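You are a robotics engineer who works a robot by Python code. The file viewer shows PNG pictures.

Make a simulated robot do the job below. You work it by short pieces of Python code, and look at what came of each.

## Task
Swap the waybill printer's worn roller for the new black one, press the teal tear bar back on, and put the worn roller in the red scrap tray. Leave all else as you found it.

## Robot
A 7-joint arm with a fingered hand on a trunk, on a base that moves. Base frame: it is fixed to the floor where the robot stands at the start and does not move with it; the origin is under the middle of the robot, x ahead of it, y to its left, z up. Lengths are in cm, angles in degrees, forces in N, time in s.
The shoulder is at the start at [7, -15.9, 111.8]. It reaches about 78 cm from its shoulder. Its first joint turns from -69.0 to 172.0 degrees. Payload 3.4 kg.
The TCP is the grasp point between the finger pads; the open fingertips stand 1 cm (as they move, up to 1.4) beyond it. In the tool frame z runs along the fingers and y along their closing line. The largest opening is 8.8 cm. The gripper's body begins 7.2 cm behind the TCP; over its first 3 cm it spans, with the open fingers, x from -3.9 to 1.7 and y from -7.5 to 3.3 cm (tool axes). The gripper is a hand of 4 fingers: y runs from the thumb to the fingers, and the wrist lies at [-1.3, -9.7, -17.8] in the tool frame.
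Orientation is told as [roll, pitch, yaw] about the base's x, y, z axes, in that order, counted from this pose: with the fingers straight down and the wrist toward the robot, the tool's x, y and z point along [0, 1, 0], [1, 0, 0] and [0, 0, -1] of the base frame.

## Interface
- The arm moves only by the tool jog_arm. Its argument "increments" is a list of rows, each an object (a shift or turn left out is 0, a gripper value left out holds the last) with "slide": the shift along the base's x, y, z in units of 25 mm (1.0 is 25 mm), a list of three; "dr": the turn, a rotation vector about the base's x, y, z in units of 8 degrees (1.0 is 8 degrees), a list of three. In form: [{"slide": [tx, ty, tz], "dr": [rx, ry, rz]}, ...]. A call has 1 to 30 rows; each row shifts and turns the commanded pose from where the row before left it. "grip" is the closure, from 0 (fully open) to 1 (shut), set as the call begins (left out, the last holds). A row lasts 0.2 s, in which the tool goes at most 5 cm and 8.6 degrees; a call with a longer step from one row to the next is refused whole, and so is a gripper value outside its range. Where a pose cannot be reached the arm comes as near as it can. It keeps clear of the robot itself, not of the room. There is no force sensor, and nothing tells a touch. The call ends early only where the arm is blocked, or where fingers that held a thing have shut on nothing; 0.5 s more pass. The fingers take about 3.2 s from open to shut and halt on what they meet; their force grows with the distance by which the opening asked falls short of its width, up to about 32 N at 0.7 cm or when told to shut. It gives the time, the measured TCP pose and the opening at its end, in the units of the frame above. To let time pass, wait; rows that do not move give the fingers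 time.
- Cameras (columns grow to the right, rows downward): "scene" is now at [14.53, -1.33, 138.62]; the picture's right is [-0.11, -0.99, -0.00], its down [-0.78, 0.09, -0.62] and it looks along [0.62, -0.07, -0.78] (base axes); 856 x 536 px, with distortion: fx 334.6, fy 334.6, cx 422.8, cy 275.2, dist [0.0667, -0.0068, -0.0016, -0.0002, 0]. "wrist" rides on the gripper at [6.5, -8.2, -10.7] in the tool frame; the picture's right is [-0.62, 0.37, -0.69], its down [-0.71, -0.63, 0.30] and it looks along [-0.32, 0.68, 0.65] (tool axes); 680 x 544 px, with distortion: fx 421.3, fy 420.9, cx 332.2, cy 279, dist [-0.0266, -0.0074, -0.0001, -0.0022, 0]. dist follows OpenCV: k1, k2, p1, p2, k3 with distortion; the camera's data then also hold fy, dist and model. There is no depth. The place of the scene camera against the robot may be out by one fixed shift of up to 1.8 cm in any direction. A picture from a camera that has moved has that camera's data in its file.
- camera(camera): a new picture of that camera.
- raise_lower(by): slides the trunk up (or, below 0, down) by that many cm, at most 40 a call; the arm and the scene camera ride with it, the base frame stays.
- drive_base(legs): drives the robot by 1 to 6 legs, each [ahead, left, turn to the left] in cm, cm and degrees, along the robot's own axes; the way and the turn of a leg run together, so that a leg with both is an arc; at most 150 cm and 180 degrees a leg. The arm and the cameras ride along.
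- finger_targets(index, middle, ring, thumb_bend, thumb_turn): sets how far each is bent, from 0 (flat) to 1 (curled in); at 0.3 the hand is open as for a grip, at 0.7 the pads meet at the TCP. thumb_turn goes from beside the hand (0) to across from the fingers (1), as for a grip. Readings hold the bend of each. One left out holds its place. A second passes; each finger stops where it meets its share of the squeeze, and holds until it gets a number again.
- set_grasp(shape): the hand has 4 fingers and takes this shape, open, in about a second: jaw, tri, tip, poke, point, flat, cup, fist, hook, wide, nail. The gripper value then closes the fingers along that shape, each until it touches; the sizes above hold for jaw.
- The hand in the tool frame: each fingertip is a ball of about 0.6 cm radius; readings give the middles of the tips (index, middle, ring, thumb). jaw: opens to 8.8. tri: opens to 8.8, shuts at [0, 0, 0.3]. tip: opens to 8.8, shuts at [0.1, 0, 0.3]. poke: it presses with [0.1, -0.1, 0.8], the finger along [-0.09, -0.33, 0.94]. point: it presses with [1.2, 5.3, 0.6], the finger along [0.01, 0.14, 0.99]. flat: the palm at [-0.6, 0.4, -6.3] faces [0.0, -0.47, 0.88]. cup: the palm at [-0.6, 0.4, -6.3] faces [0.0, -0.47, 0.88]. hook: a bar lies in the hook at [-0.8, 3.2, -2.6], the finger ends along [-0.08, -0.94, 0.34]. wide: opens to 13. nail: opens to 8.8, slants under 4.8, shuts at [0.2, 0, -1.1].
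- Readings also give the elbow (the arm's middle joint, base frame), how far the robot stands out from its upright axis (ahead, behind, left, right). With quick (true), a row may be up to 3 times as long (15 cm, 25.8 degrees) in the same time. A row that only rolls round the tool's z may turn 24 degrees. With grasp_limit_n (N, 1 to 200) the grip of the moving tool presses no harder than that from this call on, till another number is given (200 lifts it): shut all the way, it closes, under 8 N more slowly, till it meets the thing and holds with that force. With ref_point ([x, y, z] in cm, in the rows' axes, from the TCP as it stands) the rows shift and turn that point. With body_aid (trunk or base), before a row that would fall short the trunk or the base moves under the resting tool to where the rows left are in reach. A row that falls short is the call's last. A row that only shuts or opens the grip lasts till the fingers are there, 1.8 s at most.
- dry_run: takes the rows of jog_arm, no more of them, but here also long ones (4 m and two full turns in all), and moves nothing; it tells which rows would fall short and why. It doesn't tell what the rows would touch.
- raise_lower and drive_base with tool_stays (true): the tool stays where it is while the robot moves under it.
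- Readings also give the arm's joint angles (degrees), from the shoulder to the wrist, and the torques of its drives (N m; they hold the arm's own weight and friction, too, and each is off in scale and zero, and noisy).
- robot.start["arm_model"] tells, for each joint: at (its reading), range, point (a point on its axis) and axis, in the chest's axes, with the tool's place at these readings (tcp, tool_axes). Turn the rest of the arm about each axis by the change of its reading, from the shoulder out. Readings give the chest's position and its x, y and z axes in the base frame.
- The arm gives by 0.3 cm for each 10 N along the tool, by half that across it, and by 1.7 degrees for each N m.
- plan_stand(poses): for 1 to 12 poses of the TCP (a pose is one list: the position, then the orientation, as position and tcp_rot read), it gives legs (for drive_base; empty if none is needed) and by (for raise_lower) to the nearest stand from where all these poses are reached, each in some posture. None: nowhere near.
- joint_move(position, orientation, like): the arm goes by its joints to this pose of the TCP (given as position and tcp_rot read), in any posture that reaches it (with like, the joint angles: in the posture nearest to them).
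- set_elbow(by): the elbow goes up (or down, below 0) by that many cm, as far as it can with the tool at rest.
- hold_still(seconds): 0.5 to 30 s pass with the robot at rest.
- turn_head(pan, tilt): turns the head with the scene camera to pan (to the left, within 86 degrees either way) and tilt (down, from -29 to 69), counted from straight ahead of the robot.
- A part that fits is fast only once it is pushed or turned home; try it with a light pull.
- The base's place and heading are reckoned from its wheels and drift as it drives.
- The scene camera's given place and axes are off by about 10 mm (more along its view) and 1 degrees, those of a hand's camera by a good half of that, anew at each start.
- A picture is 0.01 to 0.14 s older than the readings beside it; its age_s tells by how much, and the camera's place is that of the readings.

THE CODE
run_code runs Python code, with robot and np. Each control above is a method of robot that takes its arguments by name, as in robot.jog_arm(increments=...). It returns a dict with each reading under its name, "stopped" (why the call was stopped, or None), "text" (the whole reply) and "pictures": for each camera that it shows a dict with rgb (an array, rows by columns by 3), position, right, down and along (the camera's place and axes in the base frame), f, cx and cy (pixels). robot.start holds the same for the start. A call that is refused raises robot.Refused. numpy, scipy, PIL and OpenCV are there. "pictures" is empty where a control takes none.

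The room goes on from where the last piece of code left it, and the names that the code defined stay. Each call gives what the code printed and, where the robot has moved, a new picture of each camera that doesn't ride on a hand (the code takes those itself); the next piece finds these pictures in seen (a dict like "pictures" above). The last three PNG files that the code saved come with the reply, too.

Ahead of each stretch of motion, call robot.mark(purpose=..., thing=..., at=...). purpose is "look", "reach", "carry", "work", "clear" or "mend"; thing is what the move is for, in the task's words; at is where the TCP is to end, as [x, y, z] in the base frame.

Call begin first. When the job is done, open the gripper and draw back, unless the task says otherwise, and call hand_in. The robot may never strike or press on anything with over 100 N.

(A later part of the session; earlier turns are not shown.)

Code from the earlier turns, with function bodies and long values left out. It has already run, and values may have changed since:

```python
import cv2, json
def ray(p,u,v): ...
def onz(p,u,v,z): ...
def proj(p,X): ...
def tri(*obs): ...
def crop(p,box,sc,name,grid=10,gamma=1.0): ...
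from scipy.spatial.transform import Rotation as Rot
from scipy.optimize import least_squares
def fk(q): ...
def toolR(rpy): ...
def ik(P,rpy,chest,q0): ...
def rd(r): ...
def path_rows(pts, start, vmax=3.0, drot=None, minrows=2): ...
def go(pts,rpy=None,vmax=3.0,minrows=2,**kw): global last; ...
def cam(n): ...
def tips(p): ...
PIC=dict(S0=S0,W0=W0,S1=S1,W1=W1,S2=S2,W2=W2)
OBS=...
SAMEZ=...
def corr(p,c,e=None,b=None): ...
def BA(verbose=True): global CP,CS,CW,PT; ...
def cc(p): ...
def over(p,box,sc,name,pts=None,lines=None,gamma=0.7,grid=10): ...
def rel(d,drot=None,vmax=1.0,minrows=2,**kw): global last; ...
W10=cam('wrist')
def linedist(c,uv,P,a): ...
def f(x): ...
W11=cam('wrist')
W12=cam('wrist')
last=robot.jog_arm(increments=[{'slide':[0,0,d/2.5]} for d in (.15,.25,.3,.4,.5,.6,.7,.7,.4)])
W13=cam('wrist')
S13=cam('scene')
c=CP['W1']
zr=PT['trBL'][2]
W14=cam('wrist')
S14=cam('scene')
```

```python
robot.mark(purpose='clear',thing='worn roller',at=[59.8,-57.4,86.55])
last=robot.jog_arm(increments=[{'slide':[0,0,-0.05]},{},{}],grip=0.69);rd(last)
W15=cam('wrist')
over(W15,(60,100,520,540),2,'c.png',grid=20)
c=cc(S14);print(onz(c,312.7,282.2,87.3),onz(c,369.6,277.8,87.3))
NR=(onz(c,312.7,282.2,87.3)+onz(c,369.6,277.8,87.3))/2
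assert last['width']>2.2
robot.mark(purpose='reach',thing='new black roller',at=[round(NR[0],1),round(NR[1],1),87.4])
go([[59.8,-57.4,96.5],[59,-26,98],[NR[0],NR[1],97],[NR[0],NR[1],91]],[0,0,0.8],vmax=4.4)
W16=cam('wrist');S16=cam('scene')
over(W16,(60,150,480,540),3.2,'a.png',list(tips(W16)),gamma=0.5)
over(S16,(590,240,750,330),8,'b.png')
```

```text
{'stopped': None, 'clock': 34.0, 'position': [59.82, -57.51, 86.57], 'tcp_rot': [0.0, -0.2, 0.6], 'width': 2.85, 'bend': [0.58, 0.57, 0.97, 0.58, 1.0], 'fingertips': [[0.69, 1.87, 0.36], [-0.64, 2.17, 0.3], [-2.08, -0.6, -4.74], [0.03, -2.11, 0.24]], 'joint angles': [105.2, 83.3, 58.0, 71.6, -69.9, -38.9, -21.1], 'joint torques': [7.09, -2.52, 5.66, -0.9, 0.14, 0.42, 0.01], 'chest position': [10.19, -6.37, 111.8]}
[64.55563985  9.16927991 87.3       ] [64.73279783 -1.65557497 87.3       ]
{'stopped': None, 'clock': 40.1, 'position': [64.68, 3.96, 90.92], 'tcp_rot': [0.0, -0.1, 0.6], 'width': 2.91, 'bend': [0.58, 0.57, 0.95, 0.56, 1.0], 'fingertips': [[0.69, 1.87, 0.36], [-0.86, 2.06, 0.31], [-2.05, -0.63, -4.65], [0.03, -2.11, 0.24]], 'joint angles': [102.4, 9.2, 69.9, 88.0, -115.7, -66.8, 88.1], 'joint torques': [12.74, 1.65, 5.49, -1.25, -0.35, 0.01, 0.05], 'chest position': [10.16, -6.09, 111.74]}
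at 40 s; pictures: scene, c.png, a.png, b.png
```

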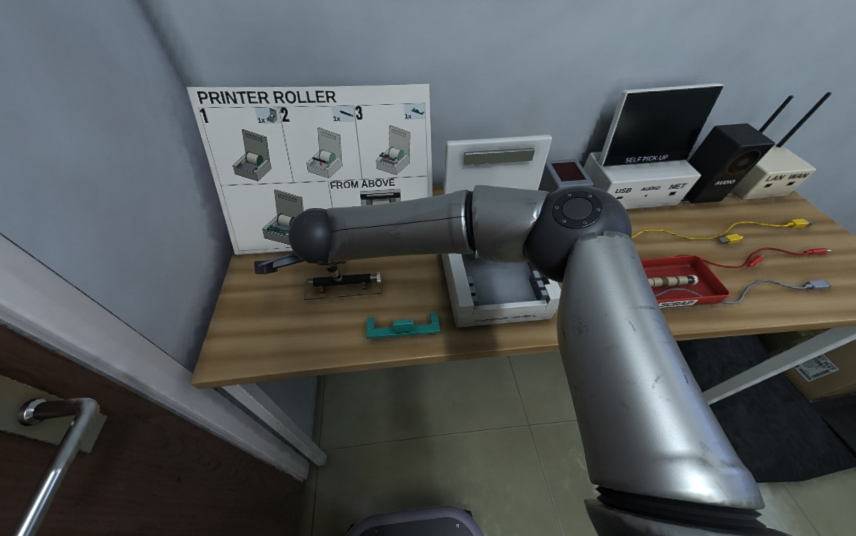

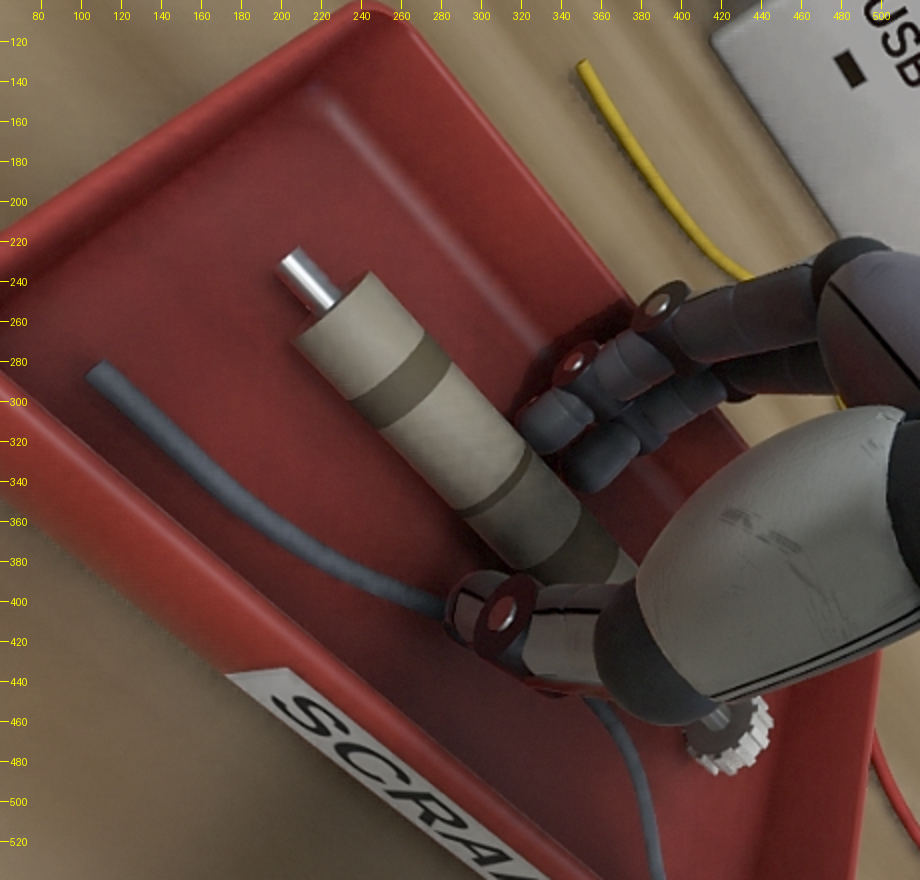

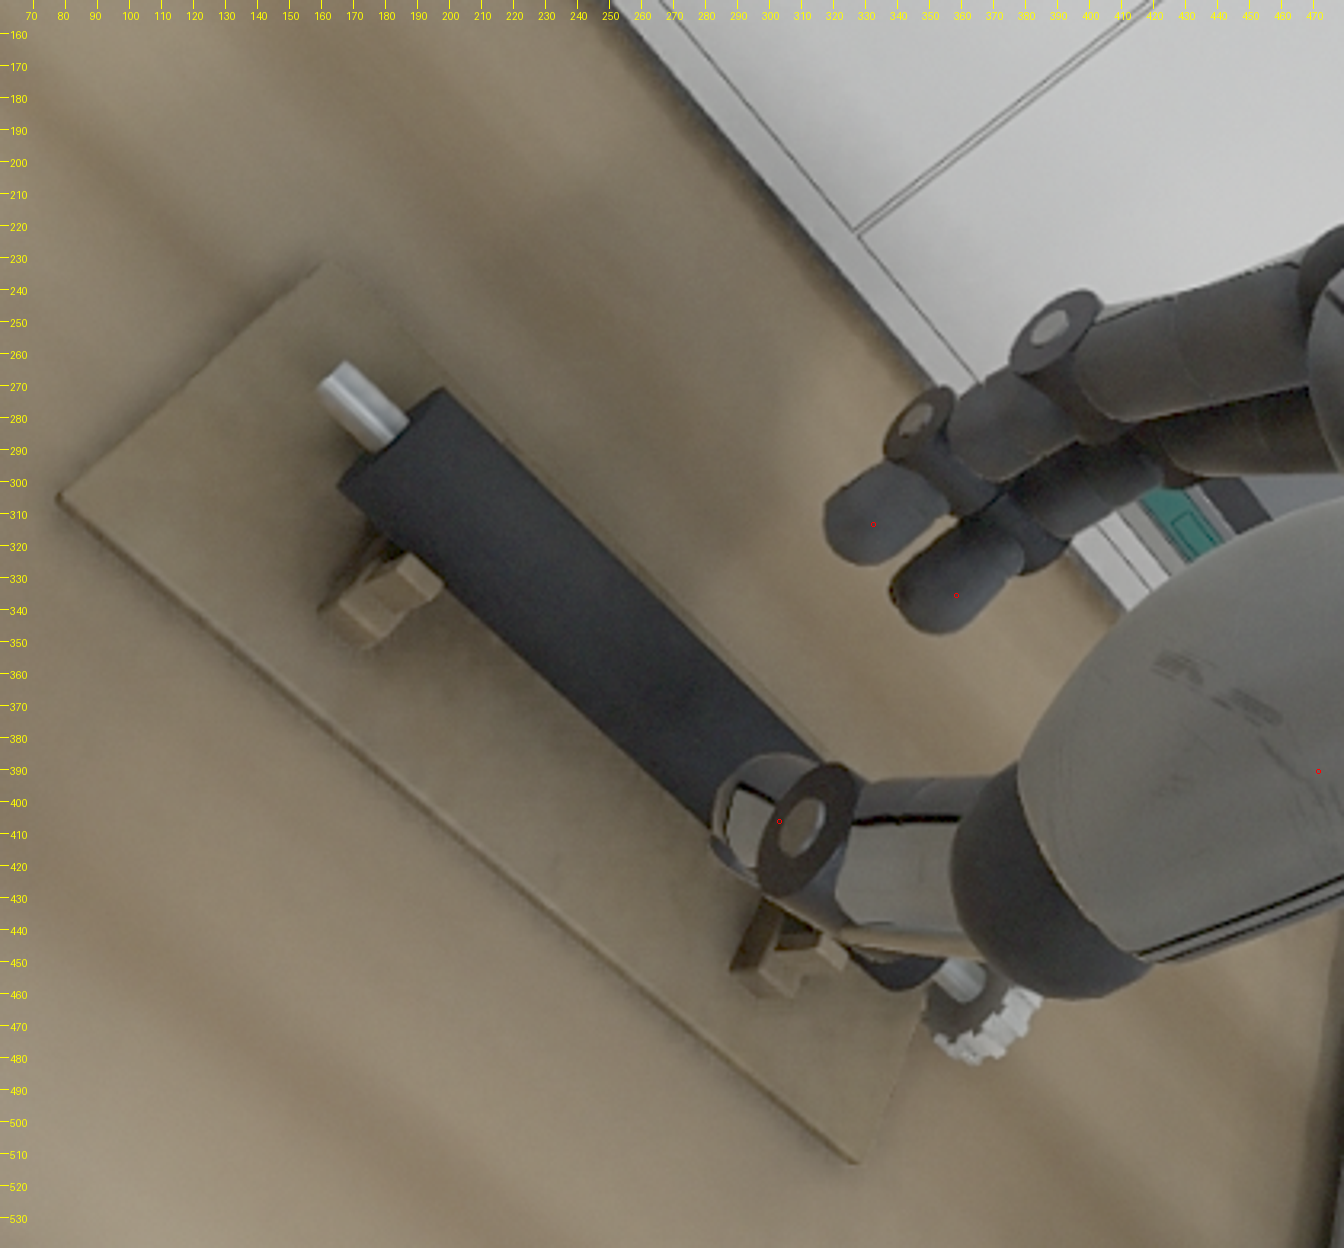

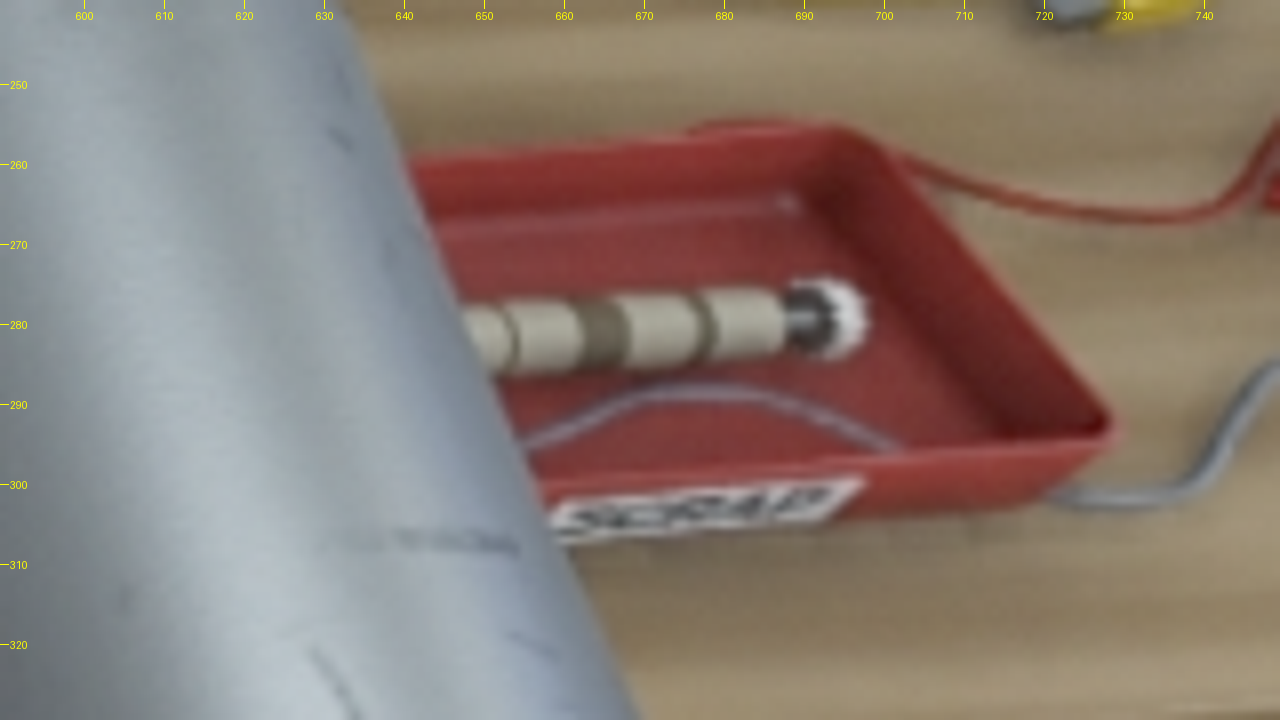

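```python
PIC['W16']=W16
OBS['crFR']['W16']=(329,512.7)
OBS['crFL']=dict(W16=(79.7,304.3),S7=(303.3,298.7),S0=(337.7,258))
OBS['nrL']=dict(W16=(181.5,286),S7=(312.7,282.2),S0=(346,243))
OBS['nsh']=dict(W16=(162.8,266.5),S7=(307.5,282.3),S0=(340.8,243.1))
OBS['crP']=dict(W16=(322.5,453.5),W7=(325,104.3))
OBS['crP2']=dict(W16=(307.5,461),W7=(309.7,118.3))
OBS['ngear']['W16']=(366.5,463)
SAMEZ+=[['crFR','crFL'],['nrL','nrR','nsh','ngear']]
BA(False)
for k in ['crFR','crFL','nrL','nrR','nsh','ngear','crP','FLb','L1','L5']: print(k,PT[k].round(2),{q:round(float(np.linalg.norm(proj(CP[q],PT[k])[0]-uv)),1) for q,uv in OBS[k].items()})
print('W16 shift',(CP['W16']['position']-cc(W16)['position']).round(2))
```

```text
cw [-0.31 -0.16 -0.82 -0.18 -0.27 -0.14] [0.06 0.06 0.21 0.16 0.18 0.1 ] 
cs [ 0.33  0.41 -0.99 -0.25  0.23 -1.17] [0.2  0.22 0.22 0.21 0.18 0.11] b [ 0.21 -0.2   0.05] cost 73.3
crFR [62.78 -3.79 84.91] {'S0': 0.5, 'S7': 0.4, 'W7': 0.2, 'W16': 0.2}
crFL [62.49 11.16 84.91] {'W16': 0.1, 'S7': 0.3, 'S0': 0.1}
nrL [64.9   9.19 86.87] {'W16': 0.3, 'S7': 0.3, 'S0': 0.1}
nrR [65.05 -1.65 86.87] {'S0': 0.3, 'S7': 0.2, 'W7': 0.6}
nsh [64.94 10.22 86.87] {'W16': 0.2, 'S7': 0.0, 'S0': 0.2}
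ngear [65.11 -3.23 86.87] {'S0': 0.5, 'S7': 0.3, 'W7': 0.6, 'W16': 0.9}
crP [63.93 -0.59 86.75] {'W16': 0.7, 'W7': 0.8}
FLb [ 53.75 -17.18  85.14] {'S0': 0.3, 'S2': 0.2, 'W7': 0.5, 'S7': 0.4}
L1 [ 54.67 -20.33  92.07] {'W10': 0.3, 'W6': 0.6, 'W2': 1.2, 'W3': 1.2, 'W4': 0.5, 'S10': 0.2}
L5 [ 58.5  -20.26  92.08] {'W10': 0.3, 'S10': 0.4}
W16 shift [0.01 0.01 0.04]
at 40 s; pictures: none, as the robot has not moved
```

```python
robot.mark(purpose='reach',thing='new black roller',at=[65.05,3.72,87.0])
go([[65.05,3.72,87.0]],[0,0,0.9],vmax=1.3,grip=0.6)
W17=cam('wrist')
last=robot.jog_arm(increments=[{},{},{}],grip=1.0,grasp_limit_n=22);rd(last)
W18=cam('wrist')
over(W17,(100,150,480,520),3,'a.png',[PT['nrL'],PT['nrR'],PT['nsh']]+list(tips(W17)),gamma=0.5)
over(W18,(100,150,480,520),3,'b.png',[PT['nrL'],PT['nrR'],PT['nsh']]+list(tips(W18)),gamma=0.5)
```

```text
{'stopped': None, 'clock': 41.5, 'position': [65.13, 3.59, 86.98], 'tcp_rot': [0.1, -0.1, 1.1], 'width': 3.47, 'bend': [0.54, 0.54, 0.95, 0.55, 1.0], 'fingertips': [[0.71, 2.29, 0.32], [-0.7, 2.39, 0.37], [-2.05, -0.63, -4.65], [-0.02, -2.44, 0.22]], 'joint angles': [99.0, 8.2, 66.4, 86.2, -119.3, -62.9, 90.2], 'joint torques': [12.05, 0.96, 5.26, -1.45, -0.39, 0.09, 0.05], 'chest position': [10.17, -6.09, 111.74]}
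{'stopped': None, 'clock': 43.8, 'position': [65.13, 3.57, 86.96], 'tcp_rot': [0.0, -0.2, 1.1], 'width': 0.99, 'bend': [0.68, 0.67, 0.99, 0.64, 1.0], 'fingertips': [[0.7, 0.94, 0.25], [-0.64, 0.86, 0.3], [-2.1, -0.56, -5.23], [0.03, -1.2, 0.23]], 'joint angles': [99.0, 8.3, 66.3, 86.2, -119.3, -62.9, 90.2], 'joint torques': [12.66, 0.94, 5.61, -1.42, -0.37, 0.03, 0.03], 'chest position': [10.17, -6.09, 111.74]}
at 44 s; pictures: scene, a.png, b.png
```

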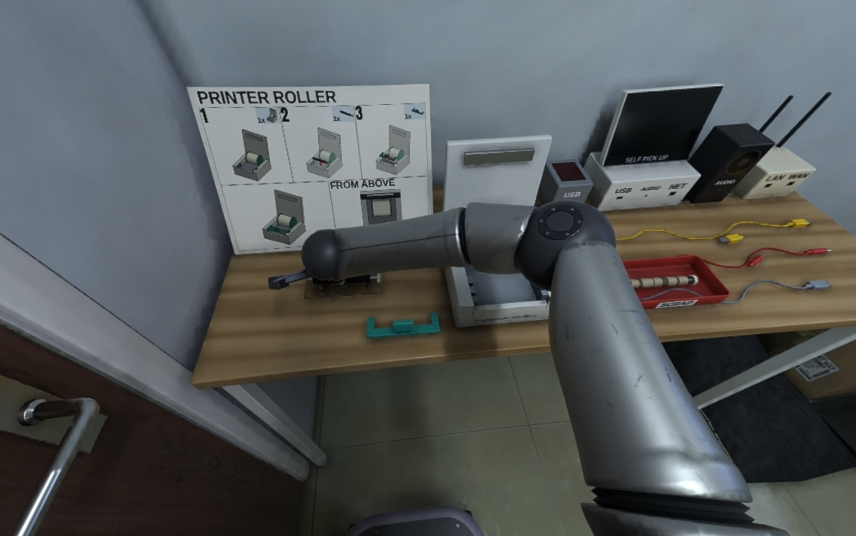

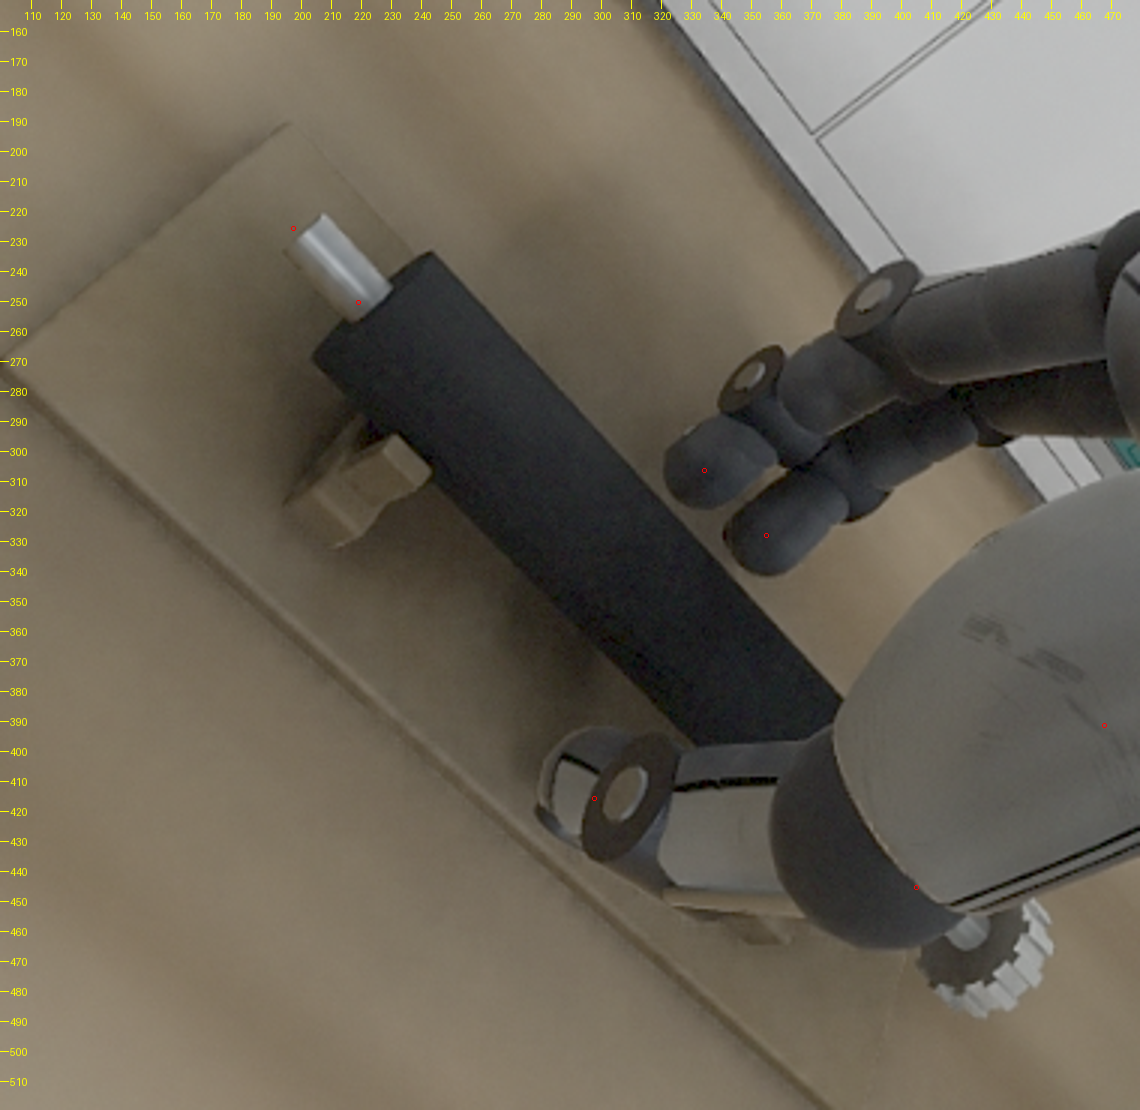

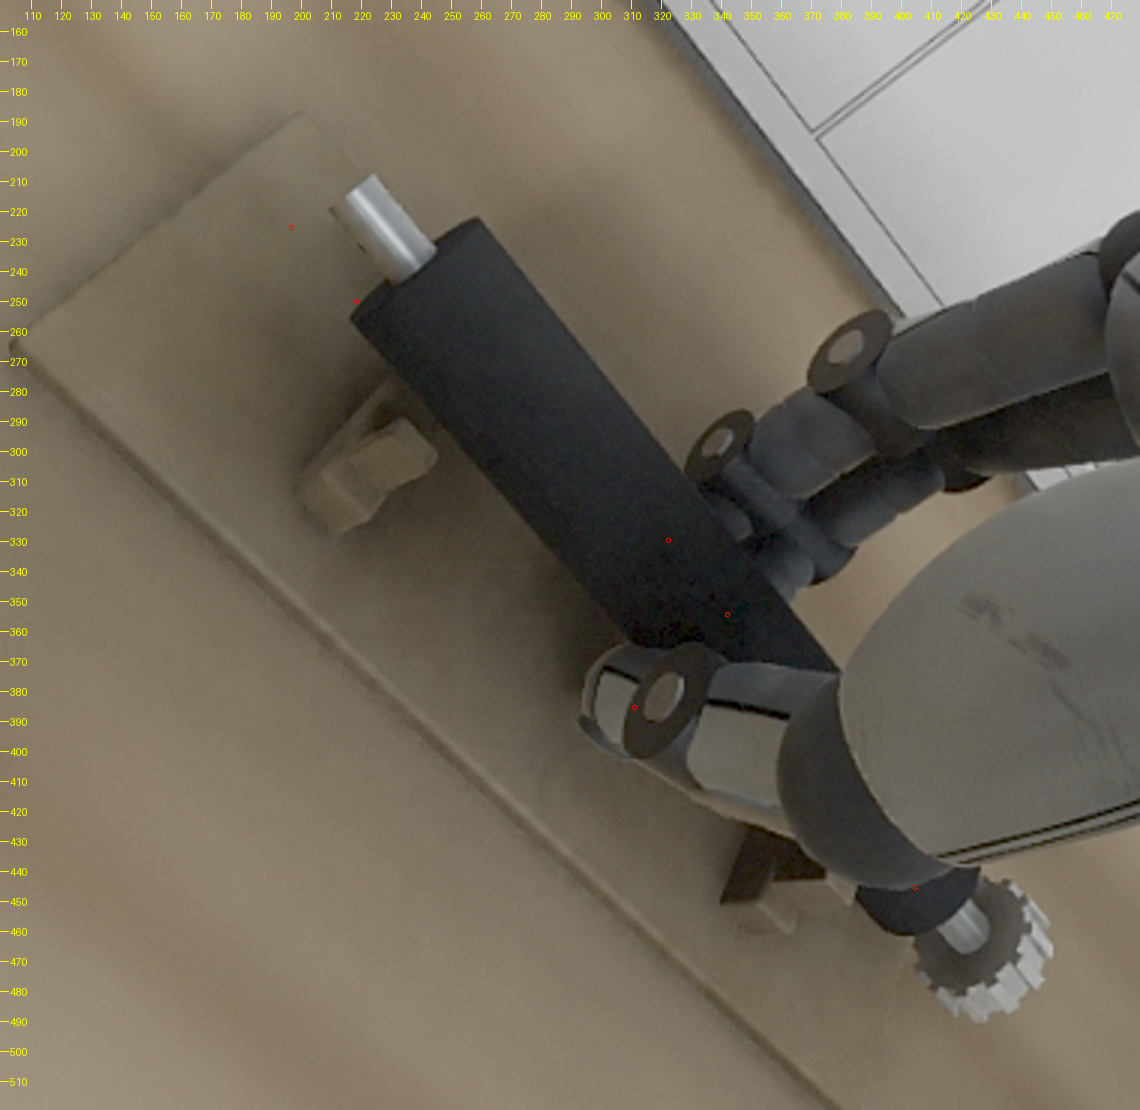

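```python
robot.mark(purpose='carry',thing='new black roller',at=[58.35,-25.9,94.5])
go([[65.1,3.6,96],[60,-14,97],[58.35,-25.9,96.5],[58.35,-25.9,94.5]],[-1,0,3],vmax=3.0)
def camavg(n,k=5):
    ps=[cam(n) for i in range(k)];p=ps[0];p['rgb']=np.mean([q['rgb'].astype(float) for q in ps],0).round().astype(np.uint8);return p
W19=camavg('wrist');S19=camavg('scene')
over(W19,(60,170,480,544),3.3,'a.png',gamma=0.5)
over(S19,(430,200,590,335),8,'b.png')
```

```text
{'stopped': None, 'clock': 48.4, 'position': [58.22, -25.91, 94.5], 'tcp_rot': [-0.9, 0.3, 2.9], 'width': 0.93, 'bend': [0.68, 0.67, 1.0, 0.64, 1.0], 'fingertips': [[0.75, 0.92, 0.3], [-0.7, 0.99, 0.25], [-2.13, -0.36, -5.51], [-0.05, -1.13, 0.22]], 'joint angles': [117.6, 71.4, 61.0, 124.2, -115.5, -60.8, 57.3], 'joint torques': [7.66, -2.7, 5.94, -0.73, -0.28, 0.22, 0.03], 'chest position': [10.21, -6.23, 111.67]}
at 48 s; pictures: scene, a.png, b.png
```

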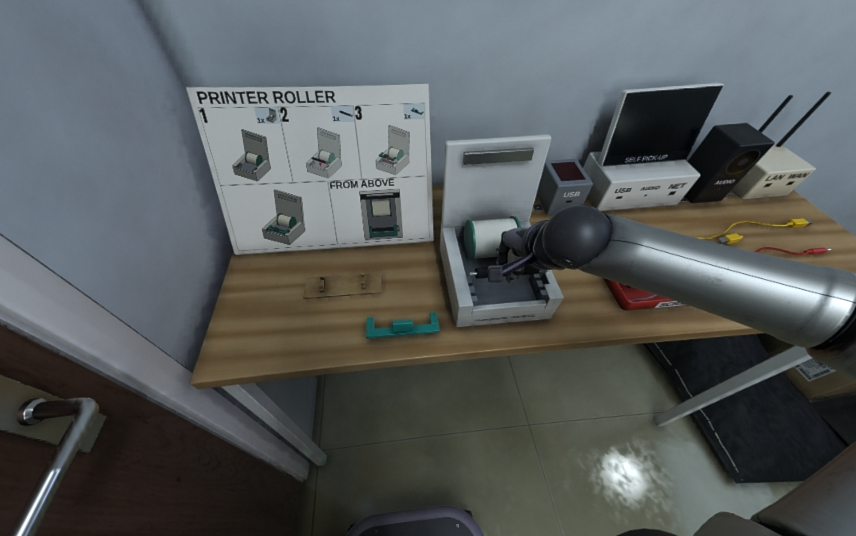

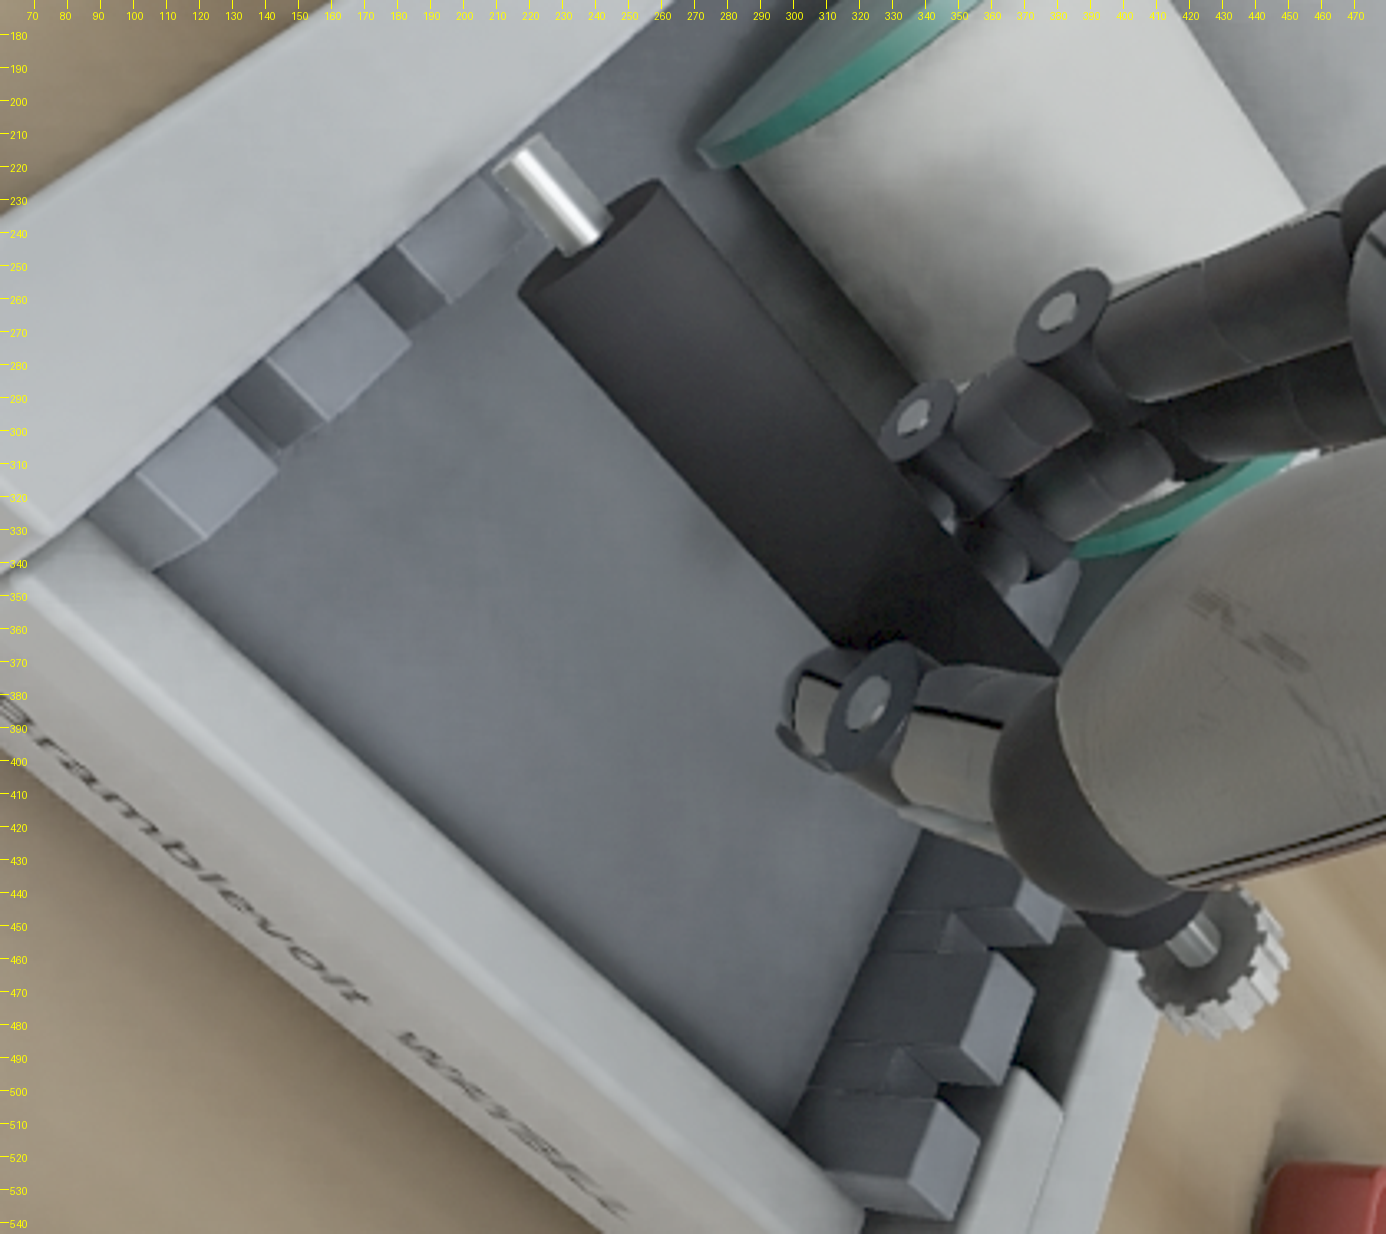

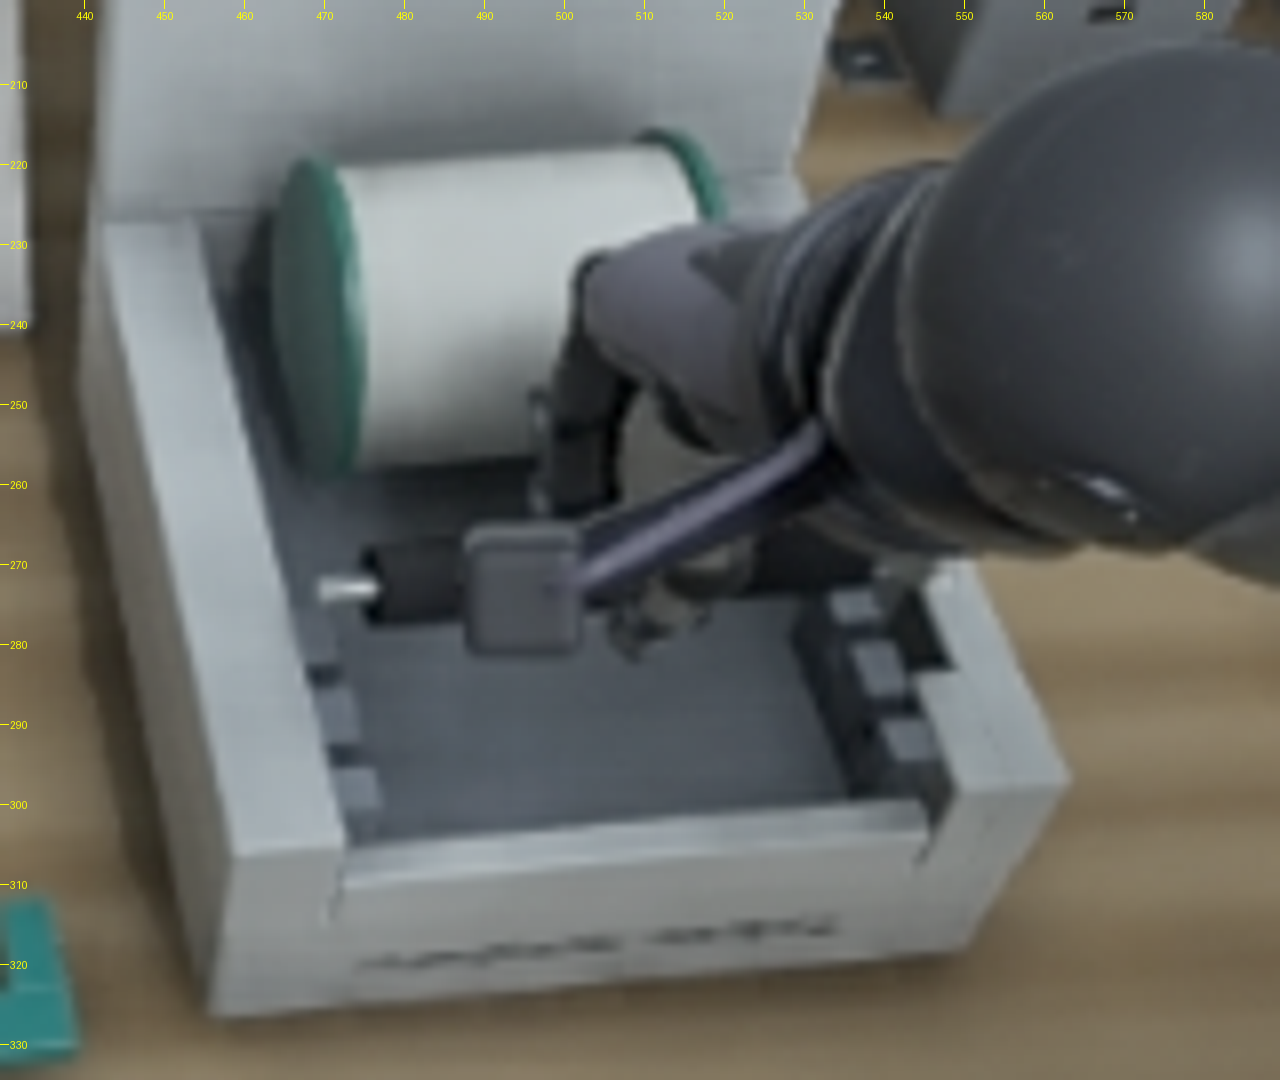

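```python
from scipy.ndimage import map_coordinates, gaussian_filter
HAND=np.zeros((544,680),np.uint8)
cv2.fillPoly(HAND,[np.array([(288,392),(292,368),(305,360),(335,358),(345,366),(378,366),(350,335),(322,305),(330,280),(360,268),(380,245),(470,210),(680,210),(680,544),(520,544),(480,425),(420,442),(398,451),(375,440),(325,420),(292,404)])],1)
HANDO=np.zeros((544,680),np.uint8)
cv2.fillPoly(HANDO,[np.array([(268,425),(275,395),(295,382),(325,384),(372,388),(370,350),(338,345),(314,318),(320,290),(340,262),(380,245),(400,228),(470,210),(680,210),(680,544),(520,544),(480,435),(425,460),(395,471),(365,462),(325,464),(285,445)])],1)
def img(p):
    if 'g' not in p: p['g']=gaussian_filter((p['rgb']/255.)**0.8,(0.7,0.7,0))
    return p['g']
def find_edges(p,uv,nr,rng):
    g=img(p);ts=np.arange(-rng-.5,rng+.51,.25)
    Q=uv[:,None,:]+ts[None,:,None]*nr[:,None,:];tg=np.stack([-nr[:,1],nr[:,0]],1)
    prof=np.mean([np.stack([map_coordinates(g[...,k],[Q[...,1]+o*tg[:,1:2],Q[...,0]+o*tg[:,0:1]],order=1,mode='nearest') for k in range(3)],-1) for o in(-1,0,1)],0)
    d=np.linalg.norm(prof[:,4:]-prof[:,:-4],axis=-1);tt=ts[2:-2]
    i=d.argmax(1);ok=(i>0)&(i<len(tt)-1)&(d.max(1)>0.012)
    return uv+tt[i][:,None]*nr,ok
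def T6(x): return Rot.from_rotvec(np.radians(x[3:6])).as_matrix(),np.array(x[:3])
def seg(a,b,n=6):
    a,b=np.array(a,float),np.array(b,float);t=np.linspace(.15,.85,n)[:,None];return a+t*(b-a),np.tile((b-a)/np.linalg.norm(b-a),(n,1))
def cat(L): return np.vstack([l[0] for l in L]),np.vstack([l[1] for l in L])
def printer_model(x,D,c=None):
    x0,x1,x2,x3,x5,yi,yo,yw,yp,xp,xf,ye=D;L=[]
    for a,b in((x0,x1),(x2,-x3),(x3,x5)):
        L+=[seg((a,yi,0),(b,yi,0)),seg((b,yi,0),(b,yo,0))]
        if a!=x0: L+=[seg((a,yi,0),(a,yo,0))]
        L+=[seg((a,-yi,0),(b,-yi,0)),seg((b,-yi,0),(b,-yo,0)),seg((a,-yi,0),(a,-yo,0)),seg((a,-yo,0),(b,-yo,0))]
    L+=[seg((-xp,-yp,0),(xp,-yp,0)),seg((-xp,-yw,0),(-xp,-yp,0)),seg((2,yw,0),(10,yw,0),12),seg((-4,ye,0),(10,ye,0),12)]
    P,T=cat(L);R,t=T6(x);return P@R.T+t,T@R.T
def roller_model(x,D,c):
    Rr,hl,rs,yl,yg=D
    R=Rot.from_euler('xz',x[3:5],degrees=True).as_matrix();t=np.array(x[:3])
    o=R.T@(c['position']-t);dist=np.hypot(o[0],o[2]);ph=np.arctan2(o[2],o[0]);L=[]
    def sil(r,y0,y1,sg,n):
        a=ph+sg*np.arccos(r/dist);return seg((r*np.cos(a),y0,r*np.sin(a)),(r*np.cos(a),y1,r*np.sin(a)),n)
    def arc(r,y,a0,a1,n):
        a=ph+np.radians(np.linspace(a0,a1,n));return np.stack([r*np.cos(a),np.full(n,y),r*np.sin(a)],1),np.stack([-np.sin(a),0*a,np.cos(a)],1)
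    for sg in(1,-1):
        L+=[sil(Rr,-1.5,6.3,sg,24),sil(rs,hl+.1,yl,sg,4),sil(rs,-hl-.65,yg,sg,4),arc(Rr,hl,sg*105,sg*150,6)]
    L+=[sil(Rr,-hl-.1,-3.8,1,6),arc(Rr,-hl,-50,80,14),arc(rs,yl,140,220,4),arc(rs,yg,-60,60,6)]
    P,T=cat(L);return P@R.T+t,T@R.T
def measure(p,c,P,T,mask,rng):
    uv=proj(c,P);tg=proj(c,P+0.01*T)-uv;tg/=np.linalg.norm(tg,axis=1)[:,None];nr=np.stack([tg[:,1],-tg[:,0]],1)
    e,ok=find_edges(p,uv,nr,rng)
    ok&=(uv[:,0]>5)&(uv[:,0]<674)&(uv[:,1]>5)&(uv[:,1]<538)
    ii=np.clip(uv.round().astype(int),0,[679,543]);ok&=mask[ii[:,1],ii[:,0]]==0
    return e,nr,ok
def fit(model,items,D,freeD=None,rngs=(4,3,2,1.5),prior=None):
    # items: (picture, camera, mask, x0)
    xs=[np.array(i[3],float) for i in items];n=len(xs[0]);D=np.array(D,float);D0=D.copy();x00=[x.copy() for x in xs]
    for rng in rngs:
        M=[measure(p,c,*model(x,D,c),m,rng) for (p,c,m,_),x in zip(items,xs)]
        def f(z):
            DD=z[n*len(xs):] if freeD is not None else D;r=[]
            for k,((p,c,m,_),(e,nr,ok)) in enumerate(zip(items,M)):
                P,_=model(z[n*k:n*k+n],DD,c);r.append((((proj(c,P)-e)*nr).sum(1))[ok]/0.4)
                if prior is not None: r.append((z[n*k:n*k+n]-x00[k])/prior)
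            if freeD is not None: r.append((DD-D0)/freeD)
            return np.concatenate(r)
        so=least_squares(f,np.concatenate(xs+([D] if freeD is not None else [])),loss='soft_l1')
        xs=[so.x[n*k:n*k+n] for k in range(len(xs))]
        if freeD is not None: D=so.x[n*len(xs):]
    return xs,D,round(float(np.median(np.abs(so.fun))*.4),2)
def pnp(c,pts,uvs,x0,prior):
    return least_squares(lambda x:np.r_[(proj(c,np.array(pts)@T6(x)[0].T+x[:3])-np.array(uvs)).ravel(),(x-x0)/prior],x0).x
DP=[-3.5,-2.5,-1.77,.36,1.82,5.56,6.45,6.6,7.62,1.4,-4.4,8.95]
xP0=np.array([58.26,-25.88,92.07,0,0,1.15]);prP=np.array([1,1,1,.15,.15,.15])
kp=[(-3.5,5.56,0),(.36,5.56,0),(-3.5,-5.56,0),(-1.77,-5.56,0)]
def rmask(base,poly):
    m=base.copy();cv2.fillPoly(m,[np.array(poly)],1);return m
RM=rmask(HAND,[(200,222),(222,203),(264,220),(400,390),(465,460),(425,495),(312,375),(212,264)])
its=[(W10,cc(W10),rmask(HANDO,[(195,255),(335,397),(276,410),(153,292)]),pnp(cc(W10),kp,[(112,334),(187,260.5),(333.5,524),(349.5,482.5)],xP0,prP)),
(W13,cc(W13),RM,pnp(cc(W13),kp,[(109,348.5),(181.5,274),(327.5,526),(341.5,487.5)],xP0,prP)),
(W19,cc(W19),RM,pnp(cc(W19),kp,[(121.5,332.3),(195.5,261),(334,527),(350,486.7)],xP0,prP))]
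print([i[3].round(2) for i in its])
xs,DP,e=fit(printer_model,its,DP,freeD=np.array([.1]*5+[.003]+[.1]*6),prior=prP/2,rngs=(3,2,1.5));print([x.round(2) for x in xs],DP.round(2),e)
xP19=xs[2];xP13=xs[1]
DR=[.86,5.42,.29,6.43,-6.72]
def rinit(c,uvL,uvG,wL,x0):
    def f(x):
        R=Rot.from_euler('xz',x[3:5],degrees=True).as_matrix();A=R@[0,DR[1],0]+x[:3];B=R@[0,DR[4],0]+x[:3]
        return np.r_[(proj(c,[A,B])-[uvL,uvG]).ravel(),(x[3]-x0[3])/1]
    return least_squares(f,x0).x
itr=[(W16,cc(W16),HANDO,rinit(cc(W16),(181.5,286),(362,458),0,[65,3.8,86.9,0,1])),
(W17,cc(W17),HANDO,rinit(cc(W17),(223.5,251),(422.5,459.5),0,[65,3.8,86.9,0,1])),
(W18,cc(W18),HAND,rinit(cc(W18),(237.5,238.5),(422.5,460.5),0,[65,3.8,86.9,2,0])),
(W19,cc(W19),HAND,rinit(cc(W19),(237.5,241),(422.5,456),0,[58.3,-25.8,94.5,1,1])),
(W13,cc(W13),HAND,rinit(cc(W13),(233.5,247.5),(431,460),0,[58.3,-25.8,95.2,0,1]))]
xs,DR,e=fit(roller_model,itr,DR,freeD=np.array([.05,.002,.05,.1,.1]));print([x.round(2) for x in xs],DR.round(3),e)
xR19=xs[3]
over(W19,(60,170,480,544),3.3,'a.png',np.vstack([printer_model(xP19,DP)[0],roller_model(xR19,DR,cc(W19))[0]]),gamma=0.5)
```

```text
[array([ 5.833e+01, -2.583e+01,  9.214e+01, -2.000e-02,  1.000e-02,
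        1.140e+00]), array([ 5.838e+01, -2.588e+01,  9.192e+01, -5.000e-02,  2.000e-02,
        1.220e+00]), array([ 5.829e+01, -2.580e+01,  9.211e+01, -2.000e-02,  2.000e-02,
        1.140e+00])]
[array([ 5.828e+01, -2.586e+01,  9.214e+01,  8.000e-02,  0.000e+00,
        1.150e+00]), array([ 5.831e+01, -2.592e+01,  9.197e+01,  4.000e-02,  2.000e-02,
        1.200e+00]), array([ 5.825e+01, -2.584e+01,  9.210e+01, -0.000e+00,  3.000e-02,
        1.100e+00])] [-3.47 -2.44 -1.73  0.34  1.87  5.56  6.48  6.51  7.73  1.33 -4.4   8.94] 0.01
[array([65.16,  3.72, 86.54,  0.46,  1.28]), array([ 6.521e+01,  3.640e+00,  8.676e+01, -8.000e-02,  1.020e+00]), array([65.38,  3.64, 87.07,  2.34, -1.04]), array([ 58.51, -25.81,  94.75,   2.75,   2.79]), array([ 58.61, -25.97,  95.32,   0.68,   0.94])] [ 0.902  5.42   0.306  6.458 -6.72 ] 0.05
at 48 s; pictures: a.png
```

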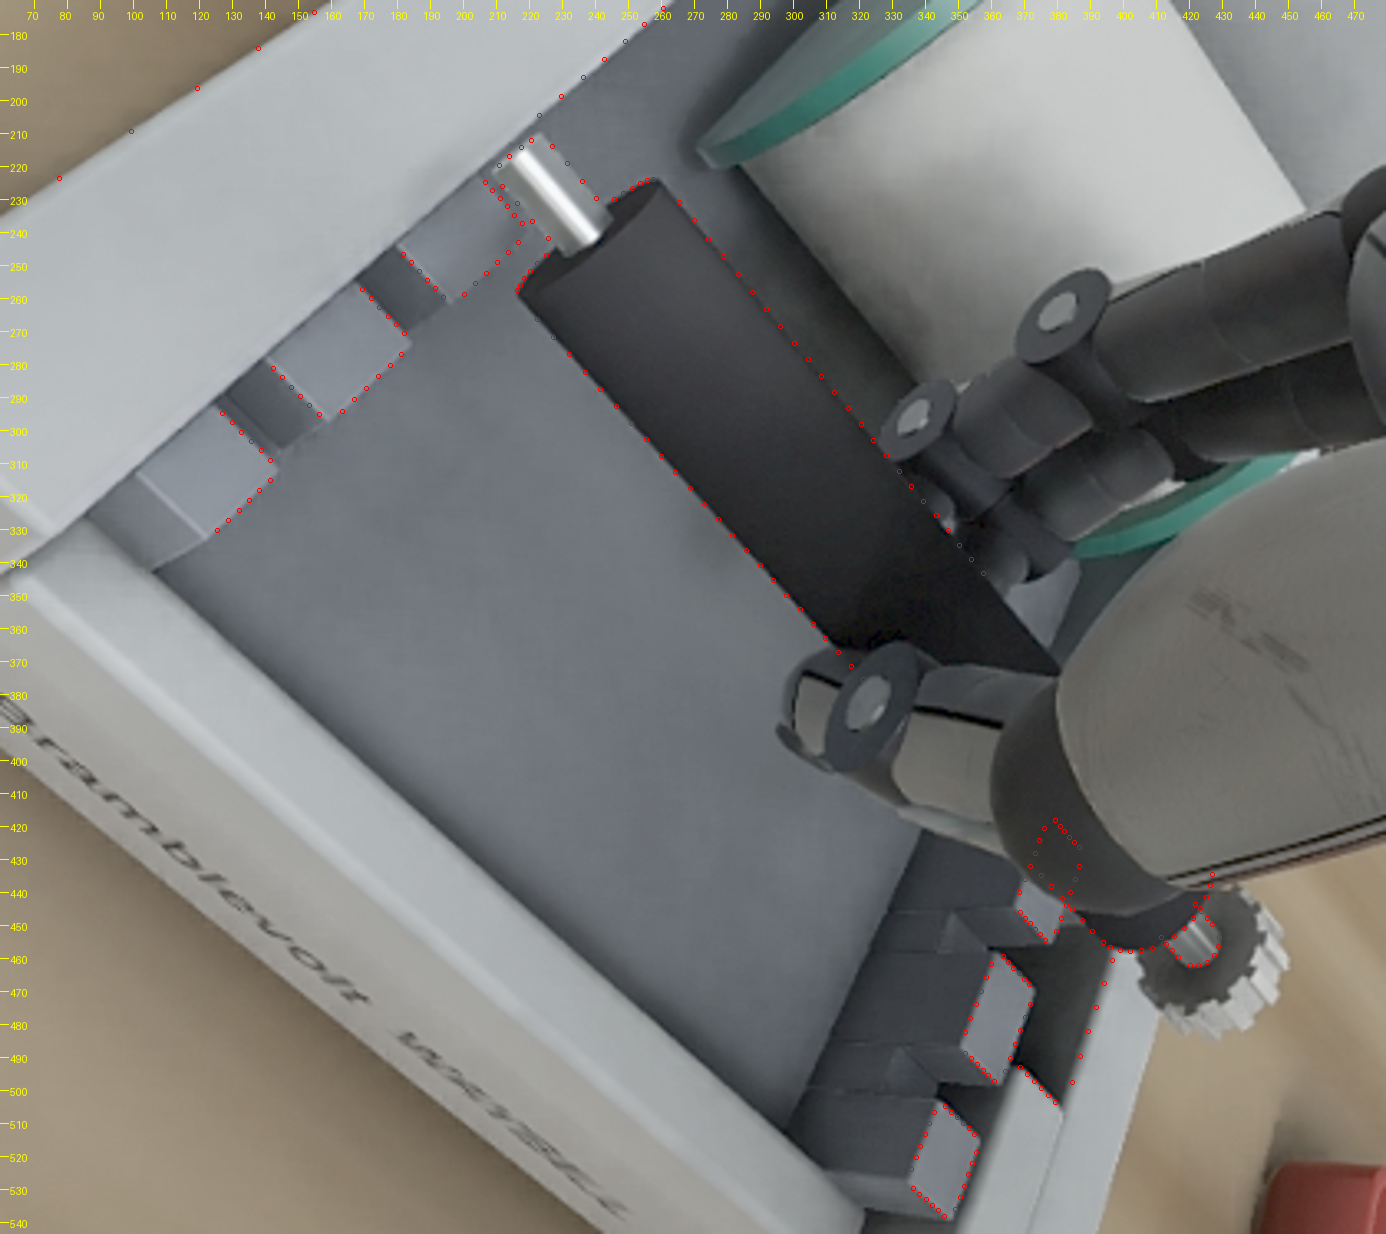

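```python
np.set_printoptions(suppress=True,precision=3)
def relR(xR,xP):
    R,t=T6(xP);a=R.T@Rot.from_euler('xz',xR[3:5],degrees=True).as_matrix()@[0,1,0]
    return np.r_[R.T@(xR[:3]-t),np.degrees(a[2]),np.degrees(-a[0])].round(2)
res={}
for nm,W,m,uv,uvL in (('W10',W10,HANDO,[(112,334),(187,260.5),(333.5,524),(349.5,482.5)],(175.5,277)),('W11',W11,HANDO,[(161.5,317.5),(239,234.5),None,(419,488.5)],(224.5,254.5)),('W12',W12,HAND,[(167,314.5),(243.5,232),None,(420.5,486.5)],(231.5,249.5))):
    c=cc(W);k=[i for i in range(4) if uv[i]]
    x0=pnp(c,[kp[i] for i in k],[uv[i] for i in k],xP0,prP)
    xP=fit(printer_model,[(W,c,m,x0)],DP,prior=prP/2,rngs=(3,2,1.5))[0][0]
    so=least_squares(lambda z:proj(c,T6(xP)[0]@[0,5.42+z[0],z[1]]+xP[:3])[0]-uvL,[0,-.9])
    xr0=np.r_[T6(xP)[0]@[0,so.x[0],so.x[1]]+xP[:3],0,xP[5]]
    xR=fit(roller_model,[(W,c,m,xr0)],DR,rngs=(3,2,1.5))[0][0]
    print(nm,xP.round(2),so.x.round(2),relR(xR,xP));res[nm]=(xP,xR)
print('W13',relR(xs[4],xP13),'W19',relR(xR19,xP19))
over(W12,(100,150,480,544),3.3,'a.png',np.vstack([printer_model(res['W12'][0],DP)[0],roller_model(res['W12'][1],DR,cc(W12))[0]]),gamma=0.5)
# slot depth
R,t=T6(xP19)
for d in (1,1.1,1.2,1.3,1.4): print(d,proj(cc(W19),R@[.34,-5.56,-d]+t),proj(cc(W19),R@[-1.73,-5.56,-d]+t))
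crop(W19,(300,420,400,520),10,'b.png',10,0.5)
```

```text
W10 [ 58.29 -25.86  92.14   0.08   0.01   1.15] [-0.04 -0.78] [-0.05  0.03 -0.71 -2.67 -1.62]
W11 [ 58.16 -25.84  92.02   0.04   0.04   1.17] [-0.06 -0.8 ] [ 0.01 -0.11 -0.83 -0.17 -0.11]
W12 [ 58.34 -25.79  92.02  -0.01  -0.01   1.18] [-0.03 -0.61] [ 0.03 -0.06 -0.67 -0.11  0.07]
W13 [ 0.3  -0.06  3.36  0.64 -0.25] W19 [0.26 0.03 2.65 2.75 1.69]
1 [[350.985 444.931]] [[333.826 486.033]]
1.1 [[349.454 444.991]] [[332.241 485.95 ]]
1.2 [[347.932 445.05 ]] [[330.667 485.868]]
1.3 [[346.42  445.108]] [[329.104 485.786]]
1.4 [[344.918 445.166]] [[327.551 485.705]]
at 48 s; pictures: a.png, b.png
```

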